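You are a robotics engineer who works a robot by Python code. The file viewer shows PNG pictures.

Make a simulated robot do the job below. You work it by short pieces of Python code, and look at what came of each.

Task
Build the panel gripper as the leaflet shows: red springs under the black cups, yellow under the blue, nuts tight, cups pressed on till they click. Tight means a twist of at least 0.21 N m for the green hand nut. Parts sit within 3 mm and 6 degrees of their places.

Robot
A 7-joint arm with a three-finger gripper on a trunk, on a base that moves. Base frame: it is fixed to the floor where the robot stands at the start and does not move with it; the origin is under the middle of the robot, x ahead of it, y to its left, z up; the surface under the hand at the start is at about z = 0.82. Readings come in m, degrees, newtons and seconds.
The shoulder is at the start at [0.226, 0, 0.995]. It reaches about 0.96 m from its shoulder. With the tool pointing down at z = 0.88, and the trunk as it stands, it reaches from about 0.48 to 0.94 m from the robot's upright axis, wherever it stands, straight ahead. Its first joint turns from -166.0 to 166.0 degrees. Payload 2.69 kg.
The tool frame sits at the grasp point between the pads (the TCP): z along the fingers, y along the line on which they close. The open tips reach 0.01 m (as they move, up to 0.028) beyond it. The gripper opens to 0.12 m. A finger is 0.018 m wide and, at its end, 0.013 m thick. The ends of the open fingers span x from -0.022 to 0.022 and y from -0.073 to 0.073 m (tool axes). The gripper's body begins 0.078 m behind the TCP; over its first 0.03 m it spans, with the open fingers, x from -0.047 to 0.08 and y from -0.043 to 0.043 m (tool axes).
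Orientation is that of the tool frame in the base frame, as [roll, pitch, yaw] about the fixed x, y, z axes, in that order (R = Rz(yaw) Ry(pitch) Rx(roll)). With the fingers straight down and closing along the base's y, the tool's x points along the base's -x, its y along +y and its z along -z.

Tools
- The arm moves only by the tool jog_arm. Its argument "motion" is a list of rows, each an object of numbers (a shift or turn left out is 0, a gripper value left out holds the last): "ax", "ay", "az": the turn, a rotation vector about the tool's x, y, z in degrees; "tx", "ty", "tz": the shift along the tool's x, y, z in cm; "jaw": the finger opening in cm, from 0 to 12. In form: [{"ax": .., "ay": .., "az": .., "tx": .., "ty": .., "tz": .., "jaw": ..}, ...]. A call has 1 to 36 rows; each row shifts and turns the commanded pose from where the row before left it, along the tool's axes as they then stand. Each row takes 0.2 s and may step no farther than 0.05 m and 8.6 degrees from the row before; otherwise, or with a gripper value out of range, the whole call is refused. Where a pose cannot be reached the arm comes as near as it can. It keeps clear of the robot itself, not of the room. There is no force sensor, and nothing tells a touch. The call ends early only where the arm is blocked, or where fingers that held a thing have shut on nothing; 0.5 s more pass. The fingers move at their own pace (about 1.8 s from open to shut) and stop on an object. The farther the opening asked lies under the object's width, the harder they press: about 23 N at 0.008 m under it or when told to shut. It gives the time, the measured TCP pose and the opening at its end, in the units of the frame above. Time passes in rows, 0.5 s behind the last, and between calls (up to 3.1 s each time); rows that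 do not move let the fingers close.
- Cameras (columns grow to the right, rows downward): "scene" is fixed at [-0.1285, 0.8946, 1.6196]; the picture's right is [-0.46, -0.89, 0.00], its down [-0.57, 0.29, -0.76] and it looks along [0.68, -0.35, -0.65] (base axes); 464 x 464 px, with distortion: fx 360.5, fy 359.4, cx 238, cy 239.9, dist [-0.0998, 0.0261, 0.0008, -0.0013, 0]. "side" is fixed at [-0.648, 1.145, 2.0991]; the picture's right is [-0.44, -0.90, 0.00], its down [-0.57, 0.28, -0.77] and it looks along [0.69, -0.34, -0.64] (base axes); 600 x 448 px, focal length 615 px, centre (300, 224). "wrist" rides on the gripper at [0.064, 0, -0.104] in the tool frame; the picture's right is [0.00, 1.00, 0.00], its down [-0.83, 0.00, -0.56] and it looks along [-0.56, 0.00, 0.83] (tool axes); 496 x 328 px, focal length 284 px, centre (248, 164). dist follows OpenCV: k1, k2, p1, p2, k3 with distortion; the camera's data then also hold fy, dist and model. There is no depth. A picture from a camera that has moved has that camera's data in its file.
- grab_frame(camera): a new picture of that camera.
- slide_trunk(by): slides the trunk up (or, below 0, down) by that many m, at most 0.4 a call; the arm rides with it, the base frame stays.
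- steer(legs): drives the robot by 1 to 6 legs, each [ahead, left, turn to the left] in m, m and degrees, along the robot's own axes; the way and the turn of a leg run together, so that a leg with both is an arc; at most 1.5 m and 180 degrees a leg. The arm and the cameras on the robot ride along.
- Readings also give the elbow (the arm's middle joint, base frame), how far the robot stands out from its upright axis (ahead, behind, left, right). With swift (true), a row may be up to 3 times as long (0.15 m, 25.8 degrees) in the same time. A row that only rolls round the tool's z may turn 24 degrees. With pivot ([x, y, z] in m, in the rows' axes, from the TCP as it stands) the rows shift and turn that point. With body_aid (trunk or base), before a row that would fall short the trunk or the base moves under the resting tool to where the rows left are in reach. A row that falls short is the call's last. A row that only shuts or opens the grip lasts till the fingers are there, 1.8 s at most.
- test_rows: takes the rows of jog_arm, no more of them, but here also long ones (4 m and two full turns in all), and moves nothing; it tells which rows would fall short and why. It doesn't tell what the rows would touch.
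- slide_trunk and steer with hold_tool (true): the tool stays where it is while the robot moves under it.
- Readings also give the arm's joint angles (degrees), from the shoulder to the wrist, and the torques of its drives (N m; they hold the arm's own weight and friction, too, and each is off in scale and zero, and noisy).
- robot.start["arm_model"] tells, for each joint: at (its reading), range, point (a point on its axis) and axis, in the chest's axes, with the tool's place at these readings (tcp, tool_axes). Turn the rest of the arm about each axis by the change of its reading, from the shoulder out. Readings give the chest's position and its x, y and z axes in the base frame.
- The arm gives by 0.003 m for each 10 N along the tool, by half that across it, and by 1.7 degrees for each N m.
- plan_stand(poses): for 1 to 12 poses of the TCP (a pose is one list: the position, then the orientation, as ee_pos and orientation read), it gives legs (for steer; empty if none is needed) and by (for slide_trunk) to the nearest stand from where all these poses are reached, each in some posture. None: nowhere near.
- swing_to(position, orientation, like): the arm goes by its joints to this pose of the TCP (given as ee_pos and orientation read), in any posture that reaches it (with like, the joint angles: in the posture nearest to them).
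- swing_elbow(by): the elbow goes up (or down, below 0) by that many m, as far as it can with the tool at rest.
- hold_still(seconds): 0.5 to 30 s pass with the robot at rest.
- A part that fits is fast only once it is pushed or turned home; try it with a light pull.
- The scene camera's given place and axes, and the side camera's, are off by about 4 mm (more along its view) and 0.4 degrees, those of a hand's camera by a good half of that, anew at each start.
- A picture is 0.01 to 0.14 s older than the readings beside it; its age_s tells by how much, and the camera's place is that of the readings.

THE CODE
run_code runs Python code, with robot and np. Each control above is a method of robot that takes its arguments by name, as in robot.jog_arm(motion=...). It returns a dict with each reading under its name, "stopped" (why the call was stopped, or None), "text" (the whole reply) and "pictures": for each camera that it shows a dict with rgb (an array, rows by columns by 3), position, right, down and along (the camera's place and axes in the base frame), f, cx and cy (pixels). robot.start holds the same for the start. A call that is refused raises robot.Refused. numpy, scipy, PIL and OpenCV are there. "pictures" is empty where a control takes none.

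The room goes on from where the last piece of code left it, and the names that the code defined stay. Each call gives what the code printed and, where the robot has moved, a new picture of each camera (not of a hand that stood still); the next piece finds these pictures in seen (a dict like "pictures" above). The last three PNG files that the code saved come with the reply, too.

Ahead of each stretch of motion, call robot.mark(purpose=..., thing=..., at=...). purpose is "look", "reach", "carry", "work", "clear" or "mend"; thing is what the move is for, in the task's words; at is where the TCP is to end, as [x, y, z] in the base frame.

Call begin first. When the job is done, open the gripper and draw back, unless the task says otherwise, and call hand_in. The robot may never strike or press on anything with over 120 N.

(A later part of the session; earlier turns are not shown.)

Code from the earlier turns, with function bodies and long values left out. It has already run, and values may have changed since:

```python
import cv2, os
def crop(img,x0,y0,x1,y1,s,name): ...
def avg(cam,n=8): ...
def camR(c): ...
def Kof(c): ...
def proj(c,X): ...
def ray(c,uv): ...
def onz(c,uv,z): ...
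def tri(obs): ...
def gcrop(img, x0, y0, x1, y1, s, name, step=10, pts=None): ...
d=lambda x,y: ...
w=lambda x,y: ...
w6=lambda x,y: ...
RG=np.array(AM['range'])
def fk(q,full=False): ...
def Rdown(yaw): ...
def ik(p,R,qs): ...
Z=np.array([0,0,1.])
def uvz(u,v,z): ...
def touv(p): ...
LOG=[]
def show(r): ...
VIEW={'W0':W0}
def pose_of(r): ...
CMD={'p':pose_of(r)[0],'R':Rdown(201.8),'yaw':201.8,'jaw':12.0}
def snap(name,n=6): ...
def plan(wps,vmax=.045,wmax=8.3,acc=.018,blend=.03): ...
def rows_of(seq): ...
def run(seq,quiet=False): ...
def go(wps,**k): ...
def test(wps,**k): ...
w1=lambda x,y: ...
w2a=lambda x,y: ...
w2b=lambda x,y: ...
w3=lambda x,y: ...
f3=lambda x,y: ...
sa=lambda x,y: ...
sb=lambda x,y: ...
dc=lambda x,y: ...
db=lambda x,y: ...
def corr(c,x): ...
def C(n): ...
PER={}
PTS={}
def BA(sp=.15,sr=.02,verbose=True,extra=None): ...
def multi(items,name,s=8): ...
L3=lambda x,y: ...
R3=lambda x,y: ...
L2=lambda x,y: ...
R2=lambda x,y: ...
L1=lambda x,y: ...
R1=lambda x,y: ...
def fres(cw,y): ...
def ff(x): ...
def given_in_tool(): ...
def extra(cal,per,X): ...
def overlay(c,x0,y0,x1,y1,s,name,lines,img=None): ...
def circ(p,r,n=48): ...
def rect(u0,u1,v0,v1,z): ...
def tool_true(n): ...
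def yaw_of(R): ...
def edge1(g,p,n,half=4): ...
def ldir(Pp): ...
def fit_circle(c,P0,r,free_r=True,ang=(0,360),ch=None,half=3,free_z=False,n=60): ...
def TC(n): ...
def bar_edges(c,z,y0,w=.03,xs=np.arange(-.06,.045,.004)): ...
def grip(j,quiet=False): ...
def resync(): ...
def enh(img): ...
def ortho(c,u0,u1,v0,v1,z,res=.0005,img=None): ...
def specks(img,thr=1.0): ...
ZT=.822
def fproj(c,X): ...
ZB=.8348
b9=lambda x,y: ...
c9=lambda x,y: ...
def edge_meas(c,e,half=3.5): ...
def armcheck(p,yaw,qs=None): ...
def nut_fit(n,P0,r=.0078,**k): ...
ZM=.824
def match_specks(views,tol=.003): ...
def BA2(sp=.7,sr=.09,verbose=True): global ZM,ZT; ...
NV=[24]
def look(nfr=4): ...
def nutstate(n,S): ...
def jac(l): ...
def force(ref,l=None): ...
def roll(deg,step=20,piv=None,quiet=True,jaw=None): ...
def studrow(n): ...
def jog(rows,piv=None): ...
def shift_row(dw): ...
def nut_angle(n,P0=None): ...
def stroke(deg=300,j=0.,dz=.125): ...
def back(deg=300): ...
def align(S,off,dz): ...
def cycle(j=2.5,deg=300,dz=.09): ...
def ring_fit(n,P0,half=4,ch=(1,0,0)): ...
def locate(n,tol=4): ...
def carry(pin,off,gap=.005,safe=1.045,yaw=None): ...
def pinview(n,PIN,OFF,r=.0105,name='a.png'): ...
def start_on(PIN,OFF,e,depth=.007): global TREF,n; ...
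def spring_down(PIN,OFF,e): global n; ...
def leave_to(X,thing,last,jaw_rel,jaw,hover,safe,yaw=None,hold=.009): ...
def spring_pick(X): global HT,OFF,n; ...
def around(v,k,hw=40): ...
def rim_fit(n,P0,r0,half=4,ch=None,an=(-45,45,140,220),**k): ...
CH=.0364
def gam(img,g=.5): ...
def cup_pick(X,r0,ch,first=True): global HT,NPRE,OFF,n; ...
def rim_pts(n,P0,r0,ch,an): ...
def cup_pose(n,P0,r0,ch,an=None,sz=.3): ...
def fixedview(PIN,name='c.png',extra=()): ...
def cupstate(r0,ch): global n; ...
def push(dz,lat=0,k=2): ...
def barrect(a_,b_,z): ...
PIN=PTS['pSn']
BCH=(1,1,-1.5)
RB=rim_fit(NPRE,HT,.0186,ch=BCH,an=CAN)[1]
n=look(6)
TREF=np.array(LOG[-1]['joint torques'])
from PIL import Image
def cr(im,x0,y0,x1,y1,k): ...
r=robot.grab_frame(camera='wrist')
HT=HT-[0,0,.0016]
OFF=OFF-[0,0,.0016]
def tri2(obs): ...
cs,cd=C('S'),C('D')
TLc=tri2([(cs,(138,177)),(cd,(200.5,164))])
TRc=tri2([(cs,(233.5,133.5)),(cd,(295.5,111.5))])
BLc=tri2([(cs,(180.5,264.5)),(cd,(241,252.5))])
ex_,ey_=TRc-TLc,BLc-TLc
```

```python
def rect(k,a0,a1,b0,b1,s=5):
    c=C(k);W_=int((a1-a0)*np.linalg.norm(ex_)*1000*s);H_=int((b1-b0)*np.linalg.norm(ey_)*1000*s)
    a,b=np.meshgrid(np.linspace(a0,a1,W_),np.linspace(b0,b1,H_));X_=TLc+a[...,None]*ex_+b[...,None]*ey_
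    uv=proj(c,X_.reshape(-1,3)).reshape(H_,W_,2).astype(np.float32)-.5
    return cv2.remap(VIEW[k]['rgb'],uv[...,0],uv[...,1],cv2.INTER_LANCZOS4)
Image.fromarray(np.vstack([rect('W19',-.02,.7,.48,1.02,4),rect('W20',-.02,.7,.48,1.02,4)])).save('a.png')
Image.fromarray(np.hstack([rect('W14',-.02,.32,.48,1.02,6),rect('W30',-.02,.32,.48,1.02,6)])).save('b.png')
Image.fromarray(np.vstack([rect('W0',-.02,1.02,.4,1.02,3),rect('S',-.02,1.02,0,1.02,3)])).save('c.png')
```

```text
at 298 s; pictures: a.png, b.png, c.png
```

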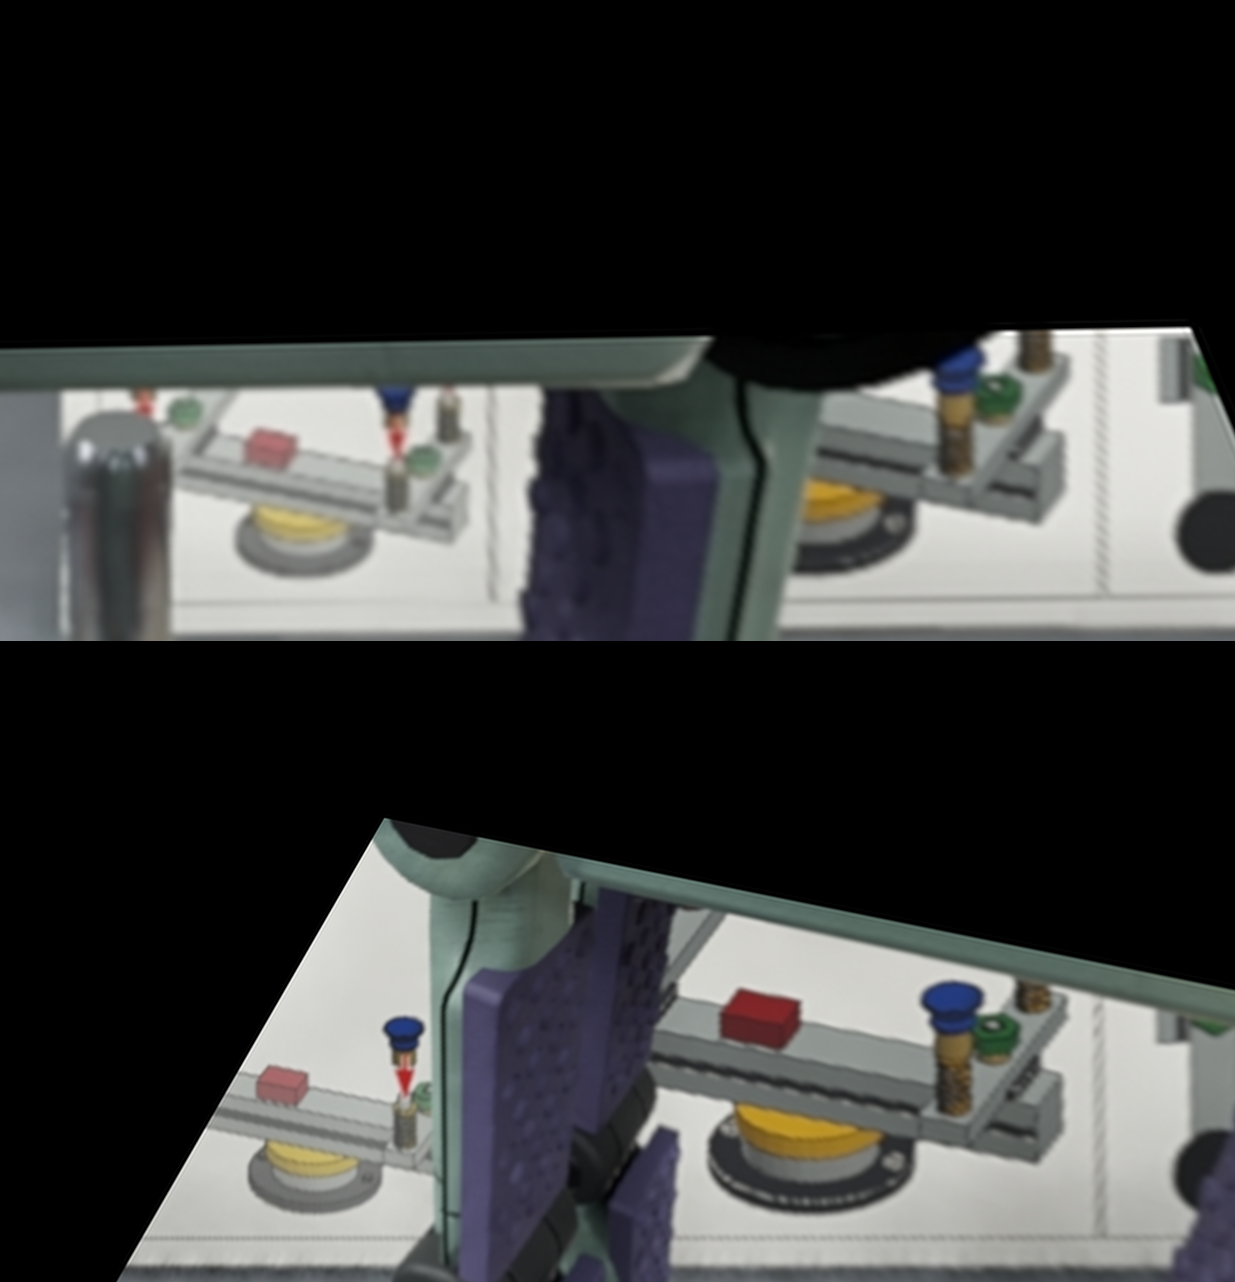

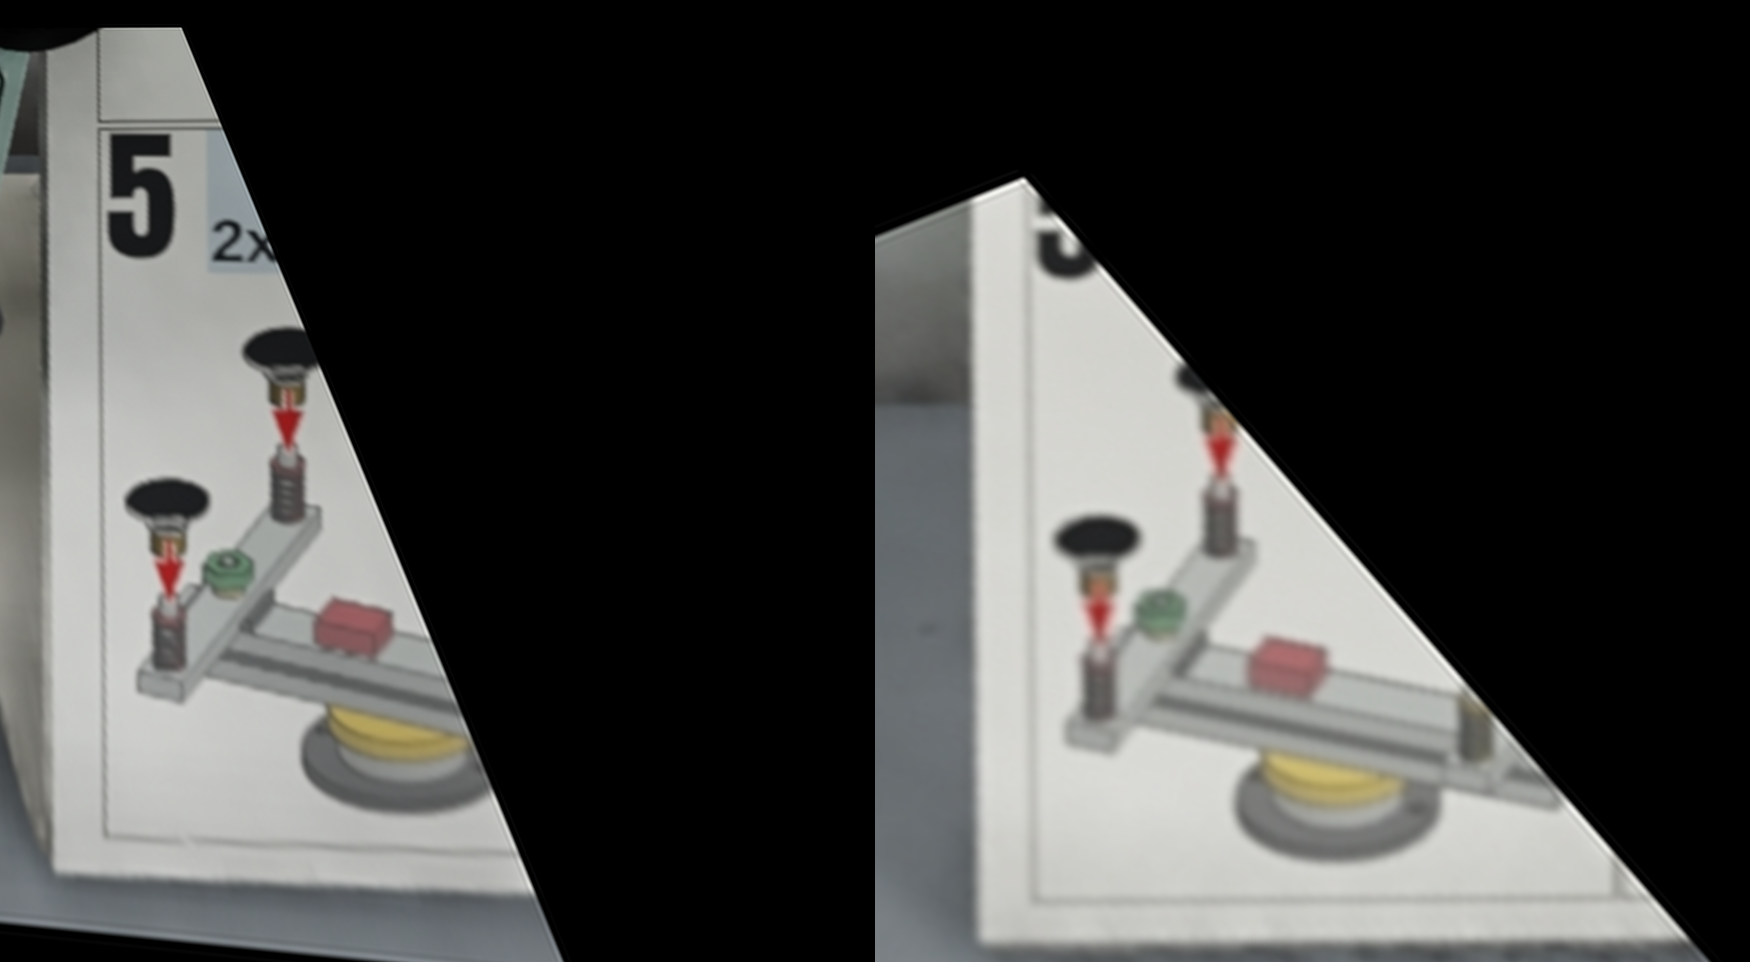

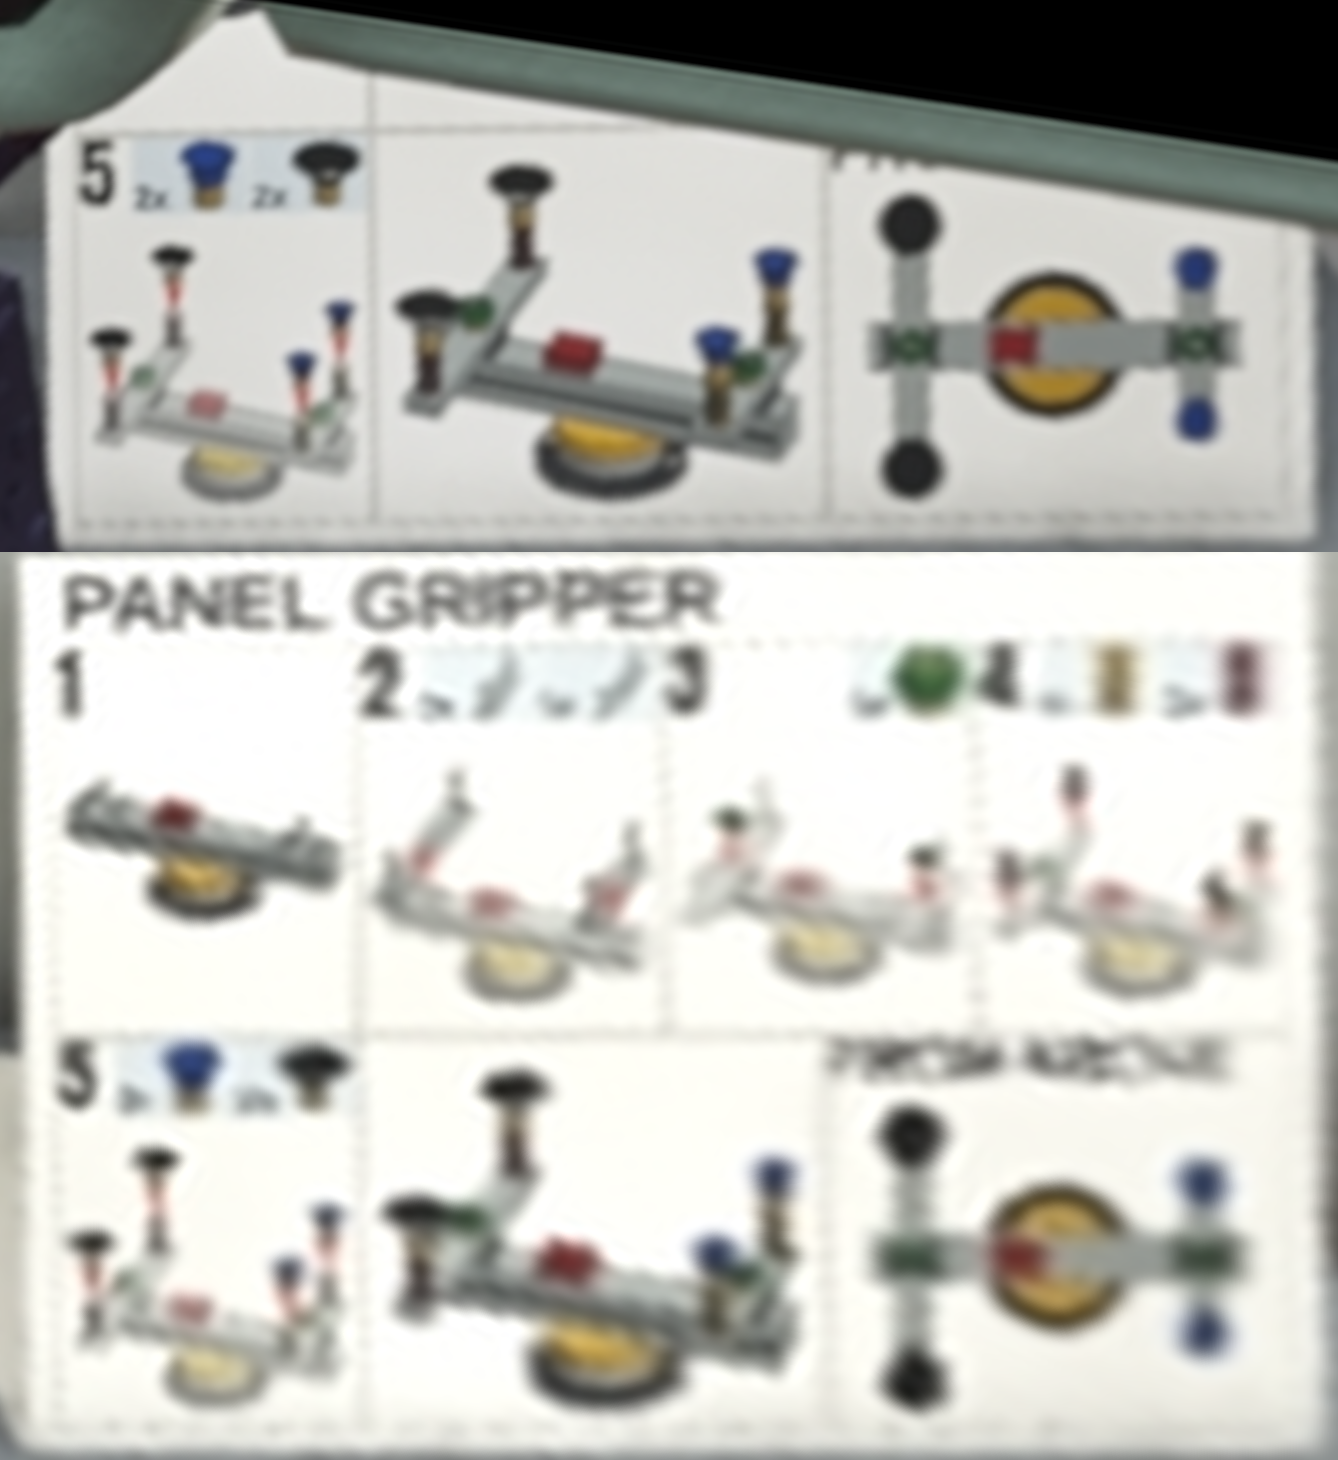

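```python
im=rect('W20',.36,.62,.73,.97,10)
gcrop(im,0,0,im.shape[1],im.shape[0],1,'a.png',50)
im2=rect('W14',.02,.18,.64,.92,14)
gcrop(im2,0,0,im2.shape[1],im2.shape[0],1,'b.png',50)
for k in ['studL','studS','bc1','bc2','r1','r2','r3','r4','rb1','rb2','rb3','pSn','pSf','pLf','pLn','Sc1','Sc2','Sc3','Shole','Sp2top','Lc1','Lc2','Lhole','Lp2top','red1','red2','yel1','yel2','blk1','blk2','blu1','blu2','nutA','m1','m2']: print(k,(touv(PTS[k])*1000).round(1))
print(ZT,ZM,ZB)
```

```text
studL [676.  586.1 940.3]
studS [674.6 356.3 940.3]
bc1 [694.8 620.7 902.1]
bc2 [656.7 620.6 902.1]
r1 [689.7 522.3 919.8]
r2 [661.1 522.7 919.8]
r3 [661.  484.1 919.8]
r4 [689.9 483.4 919.8]
rb1 [656.1 563.2 911. ]
rb2 [695.9 562.9 911. ]
rb3 [656.2 570.4 902.1]
pSn [612.6 356.4 972.6]
pSf [736.7 356.1 972.6]
pLf [776.3 584.5 972.6]
pLn [576.2 587.5 972.6]
Sc1 [1020.6  442.   834.6]
Sc2 [864.3 447.3 834.6]
Sc3 [863.2 416.6 834.6]
Shole [941.9 429.7 834.6]
Sp2top [879.7 431.  887. ]
Lc1 [908.7 723.5 834.6]
Lc2 [883.4 492.7 834.6]
Lhole [911.4 606.3 834.6]
Lp2top [899.3 506.8 887. ]
red1 [734.7 231.5 864.3]
red2 [720.4  73.8 864.3]
yel1 [691.  233.9 864.2]
yel2 [686.2  15.3 864.2]
blk1 [783.8 156.8 861.6]
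blk2 [782.3  13.  861.6]
blu1 [683.9 166.9 861.5]
blu2 [609.4 179.3 861.5]
nutA [814.4 221.9 846.2]
m1 [858.  271.  825.1]
m2 [519.  272.2 825.1]
0.8190131387409876 0.8251326004538609 0.8348
at 298 s; pictures: a.png, b.png
```

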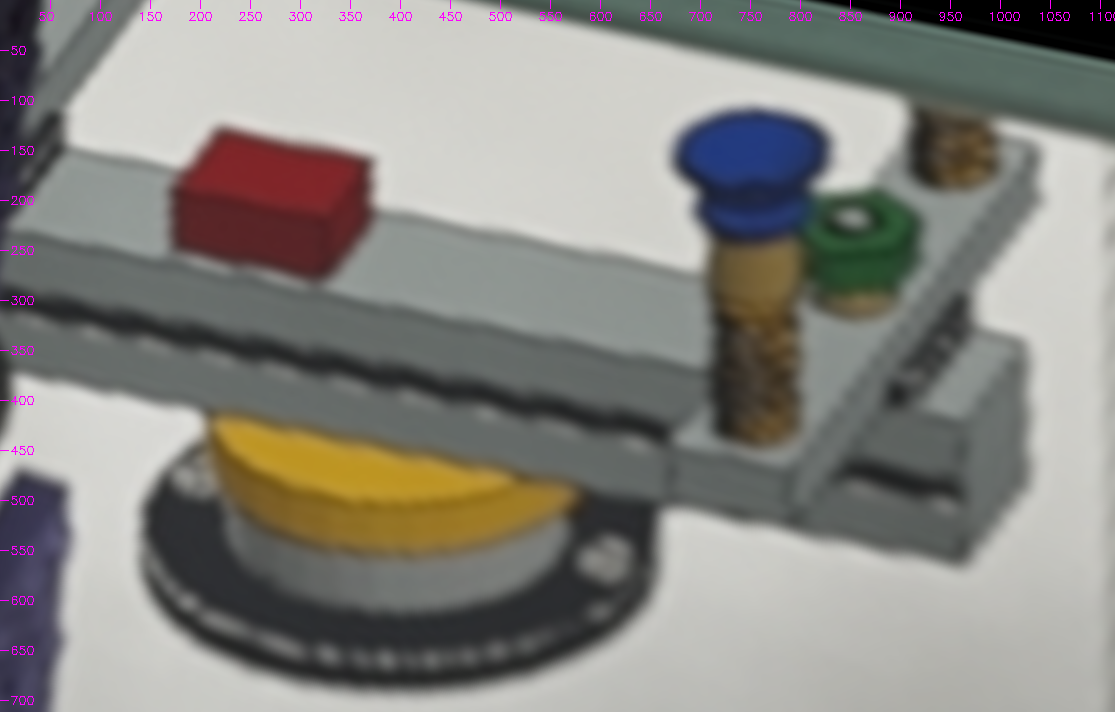

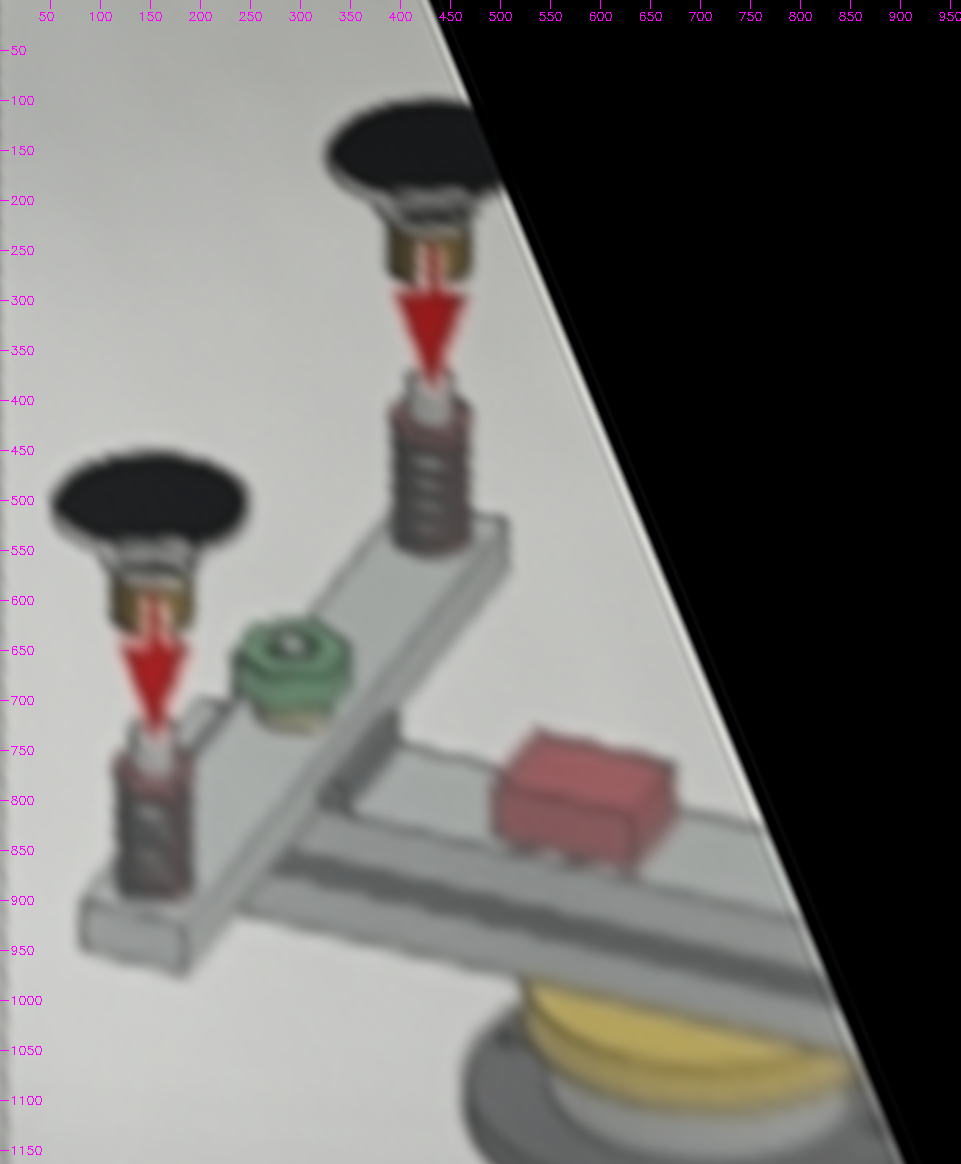

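```python
print(LOG[-1]['joint angles'],[j['range'] for j in robot.start['arm_model']['joints']] if 'joints' in robot.start['arm_model'] else RG)
p0=CMD['p'].copy()
robot.mark(purpose='work',thing='blue cup',at=list(p0-Z*.007))
go([(p0+Z*.034,None,None)],vmax=.03,acc=.012)
go([(p0+Z*.014,None,None)],vmax=.03,acc=.012)
e,f_=cupstate(RB,BCH)
TREF=np.array(LOG[-1]['joint torques'])
push(.014,e*[.7,.7,0],k=7); e,f_=cupstate(RB,BCH)
push(.007,e*[.5,.5,0],k=4); e,f_=cupstate(RB,BCH)
```

```text
[68.6, 113.6, -55.2, 127.7, -49.7, 99.9, 69.6] [[-164.  164.]
 [ -66.  124.]
 [-147.  147.]
 [   2.  147.]
 [-164.  164.]
 [-115.  115.]
 [-172.  172.]]
t 299.0 stopped None pos [0.435, 0.5601, 1.0383] ori [179.8, 0.0, 22.5] open 0.0361
  q [68.5, 115.6, -52.0, 123.6, -46.9, 103.0, 68.6] tau [-1.02, 11.25, 7.59, -5.46, -0.01, -0.14, -0.04] elbow [0.4135, 0.2155, 1.1725] base [-0.0318, 0.3351, 21.8] chest [0.085, 0.3871, 0.9952]
  rows 3 cmd uv [0.6137 0.3563 1.0395] err mm(uvz) [-0.6  0.  -1.2] deg [-0.19 -0.08  0.5 ]
t 299.8 stopped None pos [0.4359, 0.5606, 1.0189] ori [179.9, 0.0, 22.5] open 0.0361
  q [68.7, 114.5, -53.9, 126.1, -48.5, 101.0, 69.1] tau [0.25, 10.84, 7.19, -5.16, -0.17, -0.15, -0.08] elbow [0.419, 0.2113, 1.1609] base [-0.0318, 0.3351, 21.8] chest [0.085, 0.3871, 0.9952]
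  rows 2 cmd uv [0.6137 0.3563 1.0195] err mm(uvz) [ 0.4  0.2 -0.6] deg [-0.09 -0.04  0.5 ]
W184 cmdz 1.0195 depth [-0.36  0.36 -2.17] give -0.31 F [-0.7  0.1  2.2] rim in tool [-0.23 -0.02] r 19.41 rim z by ray 1.0106 open 0.0361
W185 cmdz 1.0055 depth [ 0.01 -0.06 11.2 ] give 0.33 F [ 0.3  0.7 -1.1] rim in tool [-0.22 -0.06] r 19.44 rim z by ray 0.9978 open 0.0361
W186 cmdz 0.9985 depth [ 0.11  0.09 14.08] give 4.44 F [-0.3 -0.8 10.8] rim in tool [-0.21 -0.05] r 19.40 rim z by ray 0.9954 open 0.0361
at 303 s; pictures: scene, wrist, side
```

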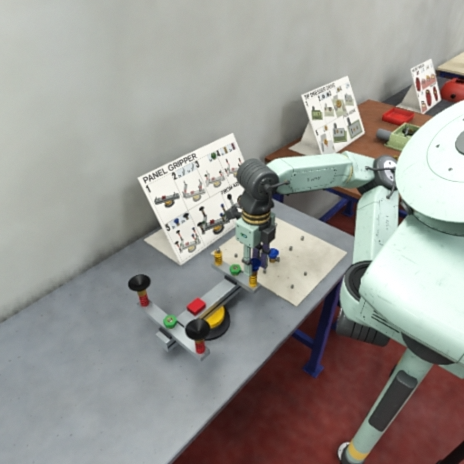

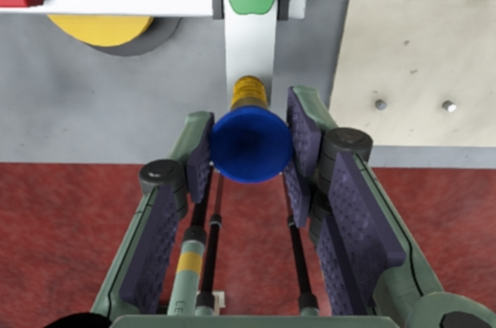

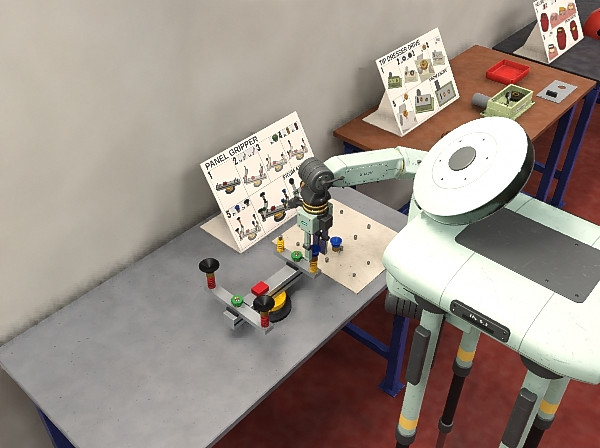

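```python
rows=[dict(az=15.)]*6
print(robot.test_rows(motion=rows)['text'][:300])
jog(rows[:3],[0,0]); e,f_=cupstate(RB,BCH); print(LOG[-1]['orientation'],CMD['yaw'],LOG[-1]['ee_pos'])
if abs(LOG[-1]['joint torques'][6]-TREF[6])<.3 and e[2]<.0152:
    jog(rows[:3],[0,0]); e,f_=cupstate(RB,BCH); print(LOG[-1]['orientation'],CMD['yaw'],LOG[-1]['ee_pos'])
Image.fromarray(VIEW[n]['rgb']).resize((1488,984),Image.LANCZOS).save('a.png')
```

```text
every row is in reach
t 303.6 q [69.7, 114.5, -55.9, 128.3, -49.7, 98.1, 113.5] tau [0.0, 10.39, 5.36, -3.7, -0.14, -0.01, -0.13] open 0.0357 stopped None
W187 cmdz 0.9985 depth [-0.6   0.96 15.49] give 3.03 F [0.3 0.4 6.6] rim in tool [-0.47  0.38] r 19.55 rim z by ray 0.9922 open 0.0357
[-179.7, -0.1, -22.5] -23.0 [0.4343, 0.5602, 1.0025]
at 304 s; pictures: scene, wrist, side, a.png
```

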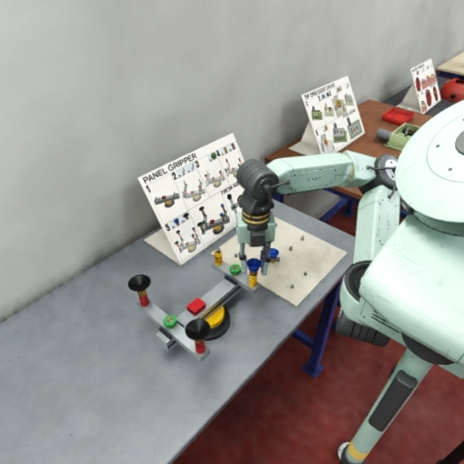

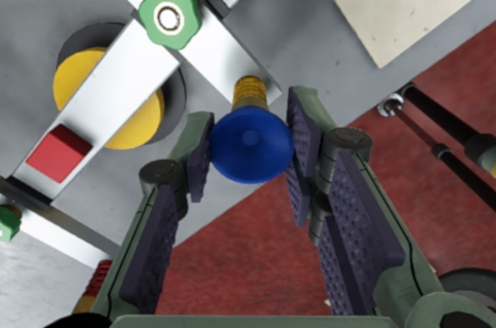

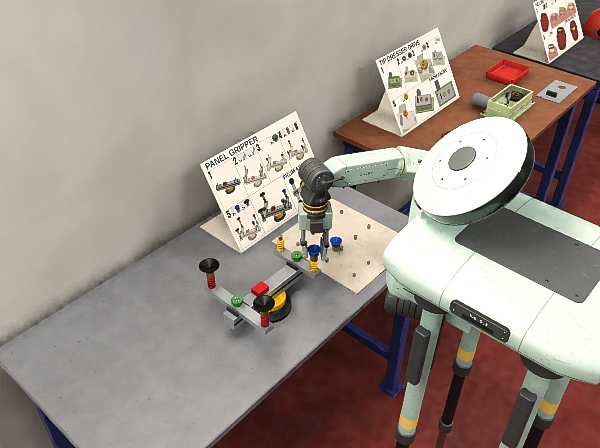

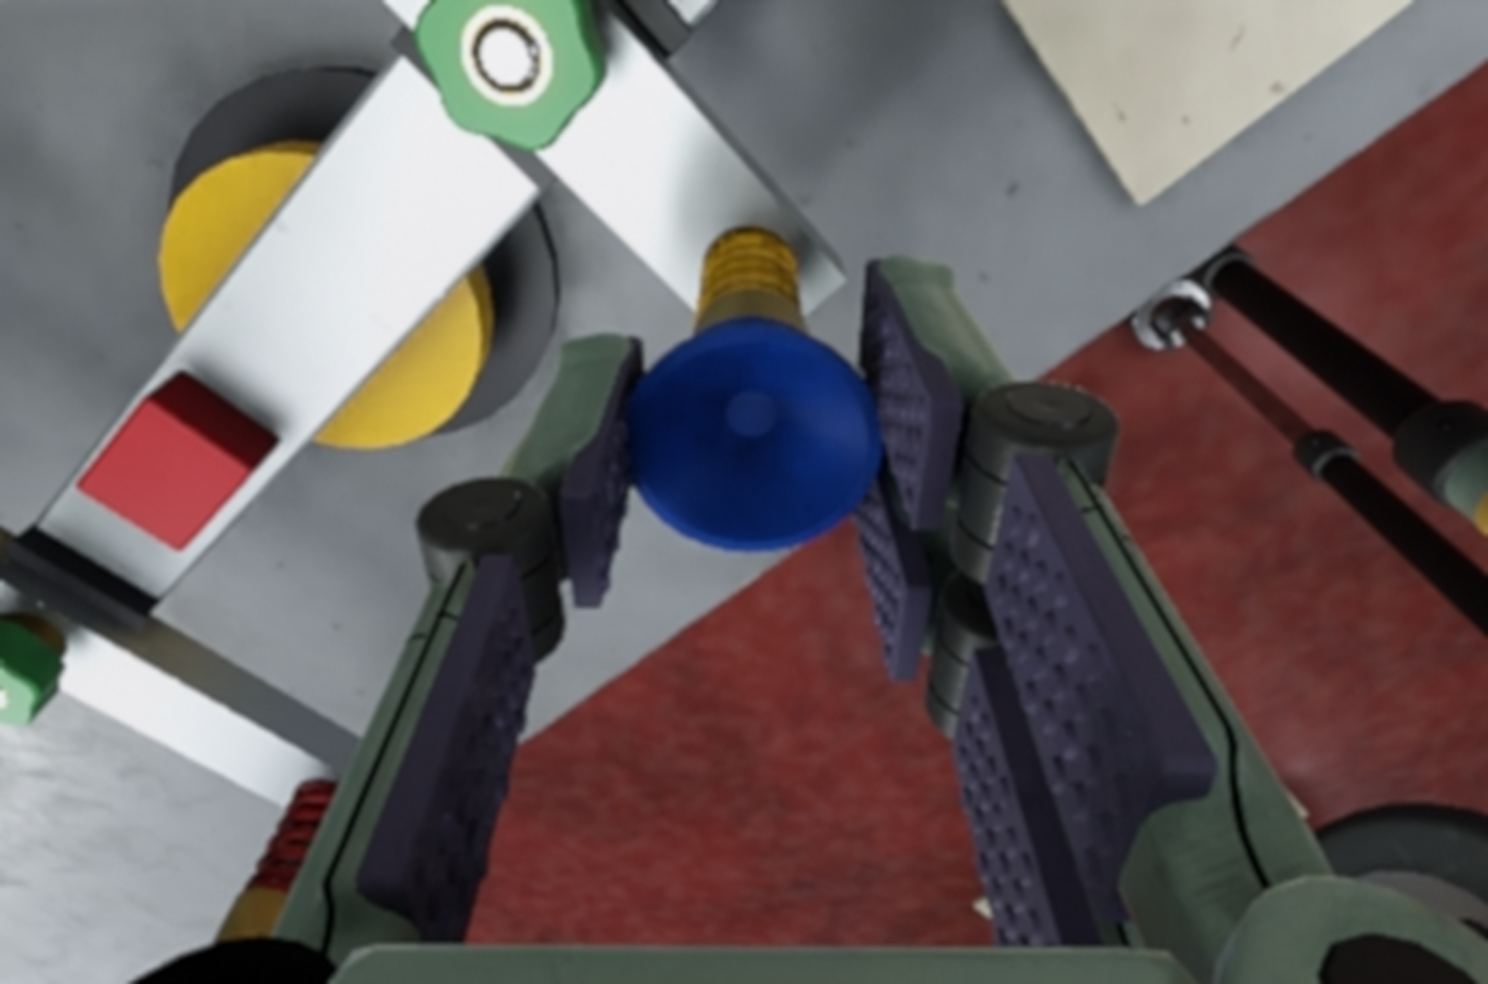

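```python
robot.mark(purpose='work',thing='blue cup',at=list(CMD['p']+Z*.0055))
for dz in (-.0032,-.001,-.001):
    push(dz,k=1); e,f_=cupstate(RB,BCH); print('   ee z %.4f'%LOG[-1]['ee_pos'][2],LOG[-1]['joint torques'])
    if e[2]<.014: break
```

```text
W188 cmdz 1.0017 depth [-0.07 -0.11 15.41] give -0.09 F [ 1.3  0.4 -2.1] rim in tool [-0.56  0.26] r 19.45 rim z by ray 0.9943 open 0.036
   ee z 1.0025 [-0.04, 11.58, 7.52, -5.29, 0.07, 0.09, -0.13]
W189 cmdz 1.0027 depth [ 0.11 -0.18 14.78] give -0.46 F [ 0.4  0.4 -3.9] rim in tool [-0.57  0.31] r 19.44 rim z by ray 0.9950 open 0.0356
   ee z 1.0024 [0.02, 11.55, 8.16, -5.83, -0.14, 0.01, -0.05]
W190 cmdz 1.0037 depth [-0.13 -0.38 13.57] give -0.24 F [ 0.5  0.3 -3.3] rim in tool [-0.58  0.3 ] r 19.45 rim z by ray 0.9962 open 0.0356
   ee z 1.0030 [-0.49, 11.45, 7.97, -5.75, -0.14, 0.03, -0.09]
at 305 s; pictures: scene, wrist, side
```

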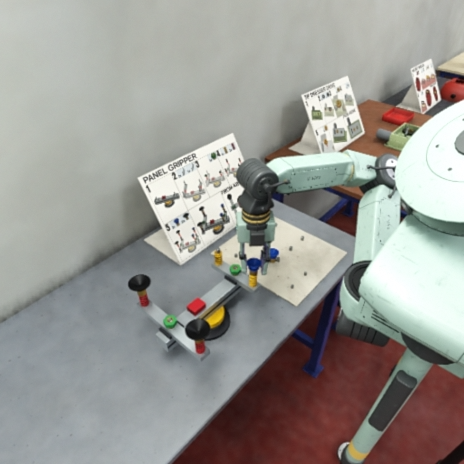

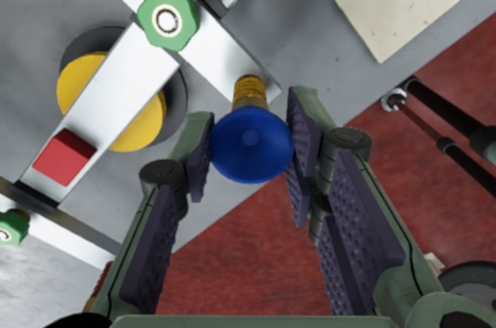

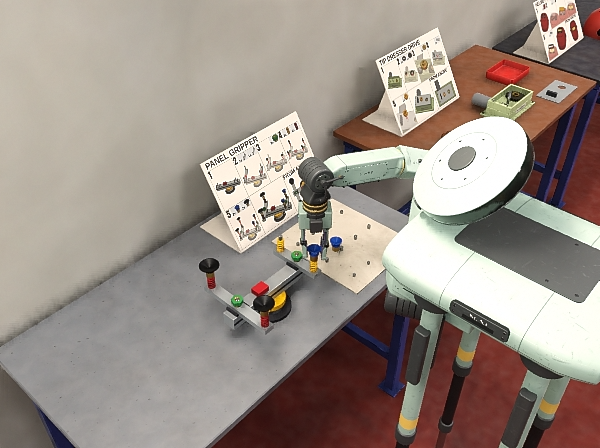

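```python
for i in range(95,NV[0]):
    k='W%d'%i
    if k not in VIEW or 'cmd' not in VIEW[k]: continue
    p,R=tool_true(k);cp=VIEW[k]['cmd'][0]
    if VIEW[k]['open']<.03 or cp[2]<.97: continue
    print(k,'cmd',(touv(cp)*1000).round(1),'true',(touv(p)*1000).round(2),'give %.2f'%((p-cp)[2]*1000),VIEW[k]['open'],'loc' if k in PER else '')
```

```text
W95 cmd [ 777.7  585.5 1007.5] true [ 776.61  584.94 1007.84] give 0.32 0.052 loc
W96 cmd [ 777.7  585.5 1020. ] true [ 776.62  584.77 1020.86] give 0.85 0.052 loc
W97 cmd [777.9 585.7 998. ] true [ 776.49  585.07 1005.06] give 7.05 0.052 loc
W98 cmd [777.9 585.7 993. ] true [ 775.86  584.68 1002.15] give 9.14 0.052 loc
W99 cmd [777.9 585.7 991. ] true [ 775.58  584.9  1001.69] give 10.68 0.052 loc
W100 cmd [ 777.9  585.7 1001.3] true [ 775.83  585.18 1002.2 ] give 0.89 0.052 loc
W101 cmd [ 777.9  585.7 1003.3] true [ 776.17  585.46 1004.85] give 1.53 0.052 loc
W102 cmd [ 777.9  585.7 1031.3] true [ 775.79  584.39 1033.09] give 1.78 0.052 loc
W103 cmd [ 778.5  586.1 1017.2] true [ 777.53  585.54 1020.1 ] give 2.93 0.052 loc
W104 cmd [ 777.9  585.8 1000.5] true [ 776.57  585.51 1002.79] give 2.27 0.052 loc
W105 cmd [777.9 585.8 999.5] true [ 776.18  585.75 1001.16] give 1.64 0.052 loc
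W106 cmd [777.9 585.8 998.5] true [ 776.3   585.8  1001.19] give 2.68 0.052 loc
W107 cmd [777.9 585.8 997.5] true [ 776.3   585.79 1001.16] give 3.64 0.052 loc
W108 cmd [777.9 585.8 996.5] true [ 776.04  585.74 1001.26] give 4.74 0.052 loc
W109 cmd [777.9 585.8 994.5] true [ 775.96  585.74 1001.07] give 6.55 0.052 loc
W110 cmd [777.9 585.8 992.5] true [ 775.91  585.73 1001.14] give 8.63 0.052 loc
W111 cmd [777.9 585.6 999.5] true [ 776.02  585.76 1001.11] give 1.59 0.052 loc
W112 cmd [ 777.9  585.6 1000.5] true [ 776.11  585.87 1001.19] give 0.68 0.052 loc
W113 cmd [ 777.9  585.6 1001.5] true [ 776.    585.66 1002.  ] give 0.49 0.052 loc
W114 cmd [ 777.9  585.6 1002.5] true [ 776.18  585.77 1002.61] give 0.09 0.052 loc
W115 cmd [ 777.9  585.6 1003.8] true [ 776.13  585.77 1003.63] give -0.18 0.052 loc
W116 cmd [ 777.9  585.6 1005.1] true [ 776.14  585.82 1005.27] give 0.15 0.052 loc
W117 cmd [ 777.9  585.6 1006.4] true [ 776.42  585.65 1006.09] give -0.33 0.052 loc
W118 cmd [ 777.9  585.6 1007.7] true [ 776.24  585.63 1008.09] give 0.38 0.052 loc
W119 cmd [ 777.9  585.6 1009. ] true [ 776.29  585.67 1009.24] give 0.22 0.052 loc
W120 cmd [ 777.9  585.6 1010.3] true [ 776.39  585.72 1011.18] give 0.86 0.052 loc
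W121 cmd [ 777.9  585.6 1011.6] true [ 776.53  585.95 1013.08] give 1.47 0.052 loc
W122 cmd [778.  585.2 999.3] true [ 776.98  585.42 1002.12] give 2.81 0.052 loc
W123 cmd [778.  585.2 999.3] true [ 778.47  585.49 1000.3 ] give 0.99 0.0638 loc
W124 cmd [ 775.8  584.2 1031. ] true [ 775.12  583.4  1031.62] give 0.60 0.0379 loc
W125 cmd [ 777.   585.3 1024. ] true [ 775.69  585.25 1025.59] give 1.57 0.0379 loc
W126 cmd [ 777.   585.3 1019. ] true [ 775.19  584.99 1025.25] give 6.24 0.0379 loc
W127 cmd [ 777.   585.3 1017. ] true [ 774.79  584.9  1025.1 ] give 8.09 0.0379 loc
W128 cmd [ 777.   585.3 1015. ] true [ 774.65  584.75 1025.01] give 10.00 0.0384 loc
W129 cmd [ 777.   585.3 1013. ] true [ 774.41  584.65 1024.94] give 11.92 0.0384 loc
W130 cmd [ 777.   585.3 1011. ] true [ 774.28  584.78 1024.98] give 13.96 0.0389 loc
W131 cmd [ 777.   585.3 1009. ] true [ 774.45  584.77 1024.81] give 15.80 0.0389 loc
W132 cmd [ 777.   585.3 1007. ] true [ 774.28  584.67 1024.75] give 17.73 0.0395 loc
W133 cmd [ 777.   585.3 1005. ] true [ 775.98  585.36 1006.42] give 1.41 0.0642 loc
W134 cmd [ 777.3  585.1 1005. ] true [ 776.52  584.65 1006.58] give 1.57 0.0523 loc
W135 cmd [ 777.3  585.1 1006.2] true [ 776.32  585.2  1007.2 ] give 0.99 0.0523 loc
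W136 cmd [ 777.3  585.1 1007.4] true [ 776.47  585.33 1007.81] give 0.40 0.0523 loc
W137 cmd [ 777.3  585.1 1023.4] true [ 776.44  584.11 1024.32] give 0.91 0.0523 loc
W138 cmd [ 777.5  585.8 1013.2] true [ 776.42  585.44 1014.14] give 0.90 0.0523 loc
W139 cmd [ 777.5  585.8 1013.2] true [ 775.44  586.57 1013.83] give 0.59 0.0646 loc
W143 cmd [ 576.8  588.8 1023.7] true [ 574.01  588.51 1025.59] give 1.91 0.0524 loc
W144 cmd [ 578.7  588.5 1021.7] true [ 576.57  588.2  1023.41] give 1.73 0.0524 loc
W145 cmd [ 578.2  588.5 1012.2] true [ 576.33  588.01 1013.08] give 0.83 0.0524 loc
W146 cmd [ 578.1  588.5 1008.2] true [ 576.32  588.02 1010.49] give 2.24 0.0524 loc
W147 cmd [ 578.1  588.5 1006.7] true [ 576.37  587.9  1008.99] give 2.25 0.0524 loc
W148 cmd [ 578.1  588.5 1005.2] true [ 576.01  587.72 1006.82] give 1.58 0.0524 loc
W149 cmd [ 578.1  588.5 1003.7] true [ 575.93  587.72 1006.39] give 2.65 0.0524 loc
W150 cmd [ 578.1  588.5 1002.2] true [ 576.03  587.95 1006.27] give 4.03 0.0524 loc
W151 cmd [ 578.1  588.5 1000.7] true [ 576.02  587.9  1006.21] give 5.47 0.0524 loc
W152 cmd [578.1 588.5 999.2] true [ 575.85  587.57 1006.3 ] give 7.05 0.0524 loc
W153 cmd [578.1 588.5 997.7] true [ 575.72  587.52 1006.21] give 8.47 0.0524 loc
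W154 cmd [ 578.1  588.5 1004.5] true [ 576.07  587.84 1006.05] give 1.50 0.0524 loc
W155 cmd [ 578.1  588.5 1005.1] true [ 576.54  588.1  1006.22] give 1.07 0.0524 loc
W156 cmd [ 578.1  588.5 1005.7] true [ 576.56  588.09 1006.17] give 0.43 0.0524 loc
W157 cmd [ 578.1  588.5 1006.3] true [ 576.21  588.11 1006.6 ] give 0.26 0.0524 loc
W158 cmd [ 578.1  588.5 1006.9] true [ 576.23  588.12 1007.09] give 0.15 0.0524 loc
W159 cmd [ 578.1  588.5 1007.5] true [ 576.56  588.13 1007.45] give -0.10 0.0524 loc
W160 cmd [ 578.1  588.5 1008.1] true [ 576.53  588.22 1008.05] give -0.09 0.0524 loc
W164 cmd [ 613.7  356.9 1022.2] true [ 611.58  357.85 1021.77] give -0.46 0.0361 loc
W165 cmd [ 614.3  355.8 1021.7] true [ 612.86  356.12 1022.03] give 0.30 0.0361 loc
W166 cmd [ 614.1  355.9 1012.3] true [ 612.95  356.02 1013.9 ] give 1.58 0.0361 loc
W167 cmd [ 613.9  356.  1008.3] true [ 612.64  356.2  1009.72] give 1.40 0.0361 loc
W168 cmd [ 613.9  356.  1006.8] true [ 612.84  356.16 1007.86] give 1.04 0.0361 loc
W169 cmd [ 613.9  356.  1005.3] true [ 612.37  355.85 1006.56] give 1.24 0.0361 loc
W170 cmd [ 613.9  356.  1003.8] true [ 612.41  356.26 1005.4 ] give 1.57 0.0361 loc
W171 cmd [ 613.7  356.3 1001.8] true [ 612.37  356.37 1005.3 ] give 3.48 0.0361 loc
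W172 cmd [ 613.7  356.3 1000.8] true [ 612.36  356.13 1005.29] give 4.46 0.0361 loc
W173 cmd [ 613.7  356.3 1004.2] true [ 612.39  356.24 1005.25] give 1.05 0.0361 loc
W174 cmd [ 613.7  356.3 1005. ] true [ 612.44  356.22 1005.23] give 0.23 0.0361 loc
W175 cmd [ 613.7  356.3 1005.8] true [ 612.14  356.22 1005.68] give -0.12 0.0361 loc
W176 cmd [ 613.7  356.3 1006.6] true [ 612.32  356.2  1006.57] give -0.03 0.0361 loc
W177 cmd [ 613.7  356.3 1000.1] true [ 612.08  356.22 1005.24] give 5.14 0.0361 loc
W178 cmd [613.7 356.3 998.1] true [ 612.16  356.08 1005.26] give 7.16 0.0361 loc
W179 cmd [613.7 356.3 996.1] true [ 612.17  356.25 1003.21] give 7.11 0.0361 loc
W180 cmd [ 613.7  356.3 1002.5] true [ 612.4   356.34 1002.82] give 0.32 0.0361 loc
W181 cmd [ 613.7  356.3 1003.5] true [ 612.43  356.13 1003.36] give -0.14 0.0361 loc
W182 cmd [ 613.7  356.3 1004.5] true [ 612.39  356.23 1004.66] give 0.16 0.0361 loc
W183 cmd [ 613.7  356.3 1005.5] true [ 612.95  356.93 1005.47] give -0.03 0.0361 loc
W184 cmd [ 613.7  356.3 1019.5] true [ 612.81  356.06 1019.19] give -0.31 0.0361 loc
W185 cmd [ 613.5  356.6 1005.5] true [ 612.44  356.47 1005.83] give 0.33 0.0361 loc
W186 cmd [613.5 356.5 998.5] true [ 612.12  356.3  1002.94] give 4.44 0.0361 loc
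W187 cmd [613.5 356.5 998.5] true [ 612.9   355.41 1001.53] give 3.03 0.0357 loc
W188 cmd [ 613.5  356.5 1001.7] true [ 612.46  356.49 1001.61] give -0.09 0.036 loc
W189 cmd [ 613.5  356.5 1002.7] true [ 612.41  356.51 1002.24] give -0.46 0.0356 loc
W190 cmd [ 613.5  356.5 1003.7] true [ 612.65  356.76 1003.46] give -0.24 0.0356 loc
at 305 s; pictures: none, as the robot has not moved
```

```python
HT=np.array([.0005,.0002,.0064]);OFF=HT+[0,0,CH]
PIN=PTS['pSf']
robot.mark(purpose='carry',thing='blue cup',at=list(PIN+Z*(OFF[2]-.0136)))
carry(PIN,OFF,safe=1.05,yaw=22.)
TREF=np.array(LOG[-1]['joint torques'])
e,f_=cupstate(RB,BCH)
e=pinview(n,PIN,OFF,.01)
multi([(gam(VIEW[k]['rgb']),190,60,310,195) for k in('W165','W184',n)],'b.png',5)
```

```text
t 307.6 stopped None pos [0.5493, 0.6087, 1.0185] ori [179.9, 0.2, 22.4] open 0.0356
  q [53.4, 109.6, -63.9, 106.2, -62.7, 107.9, 61.2] tau [0.08, 14.86, 9.67, -3.07, -0.08, -0.13, -0.05] elbow [0.4797, 0.2757, 1.1309] base [-0.0318, 0.3351, 21.8] chest [0.0851, 0.3877, 0.9949]
  rows 11 cmd uv [0.7377 0.3568 1.019 ] err mm(uvz) [-0.4  1.8 -0.5] deg [-0.17  0.15  0.4 ]
W191 cmdz 1.0190 depth [-0.07 -1.5  -4.49] give 0.89 F [0. 0. 0.] rim in tool [ 0.35 -0.14] r 19.21 rim z by ray 1.0127 open 0.0356
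pin-part mm [-0.07 -1.5  -4.49] tool-cmd [-1.39  1.1   0.89]
at 308 s; pictures: scene, wrist, side, a.png, b.png
```

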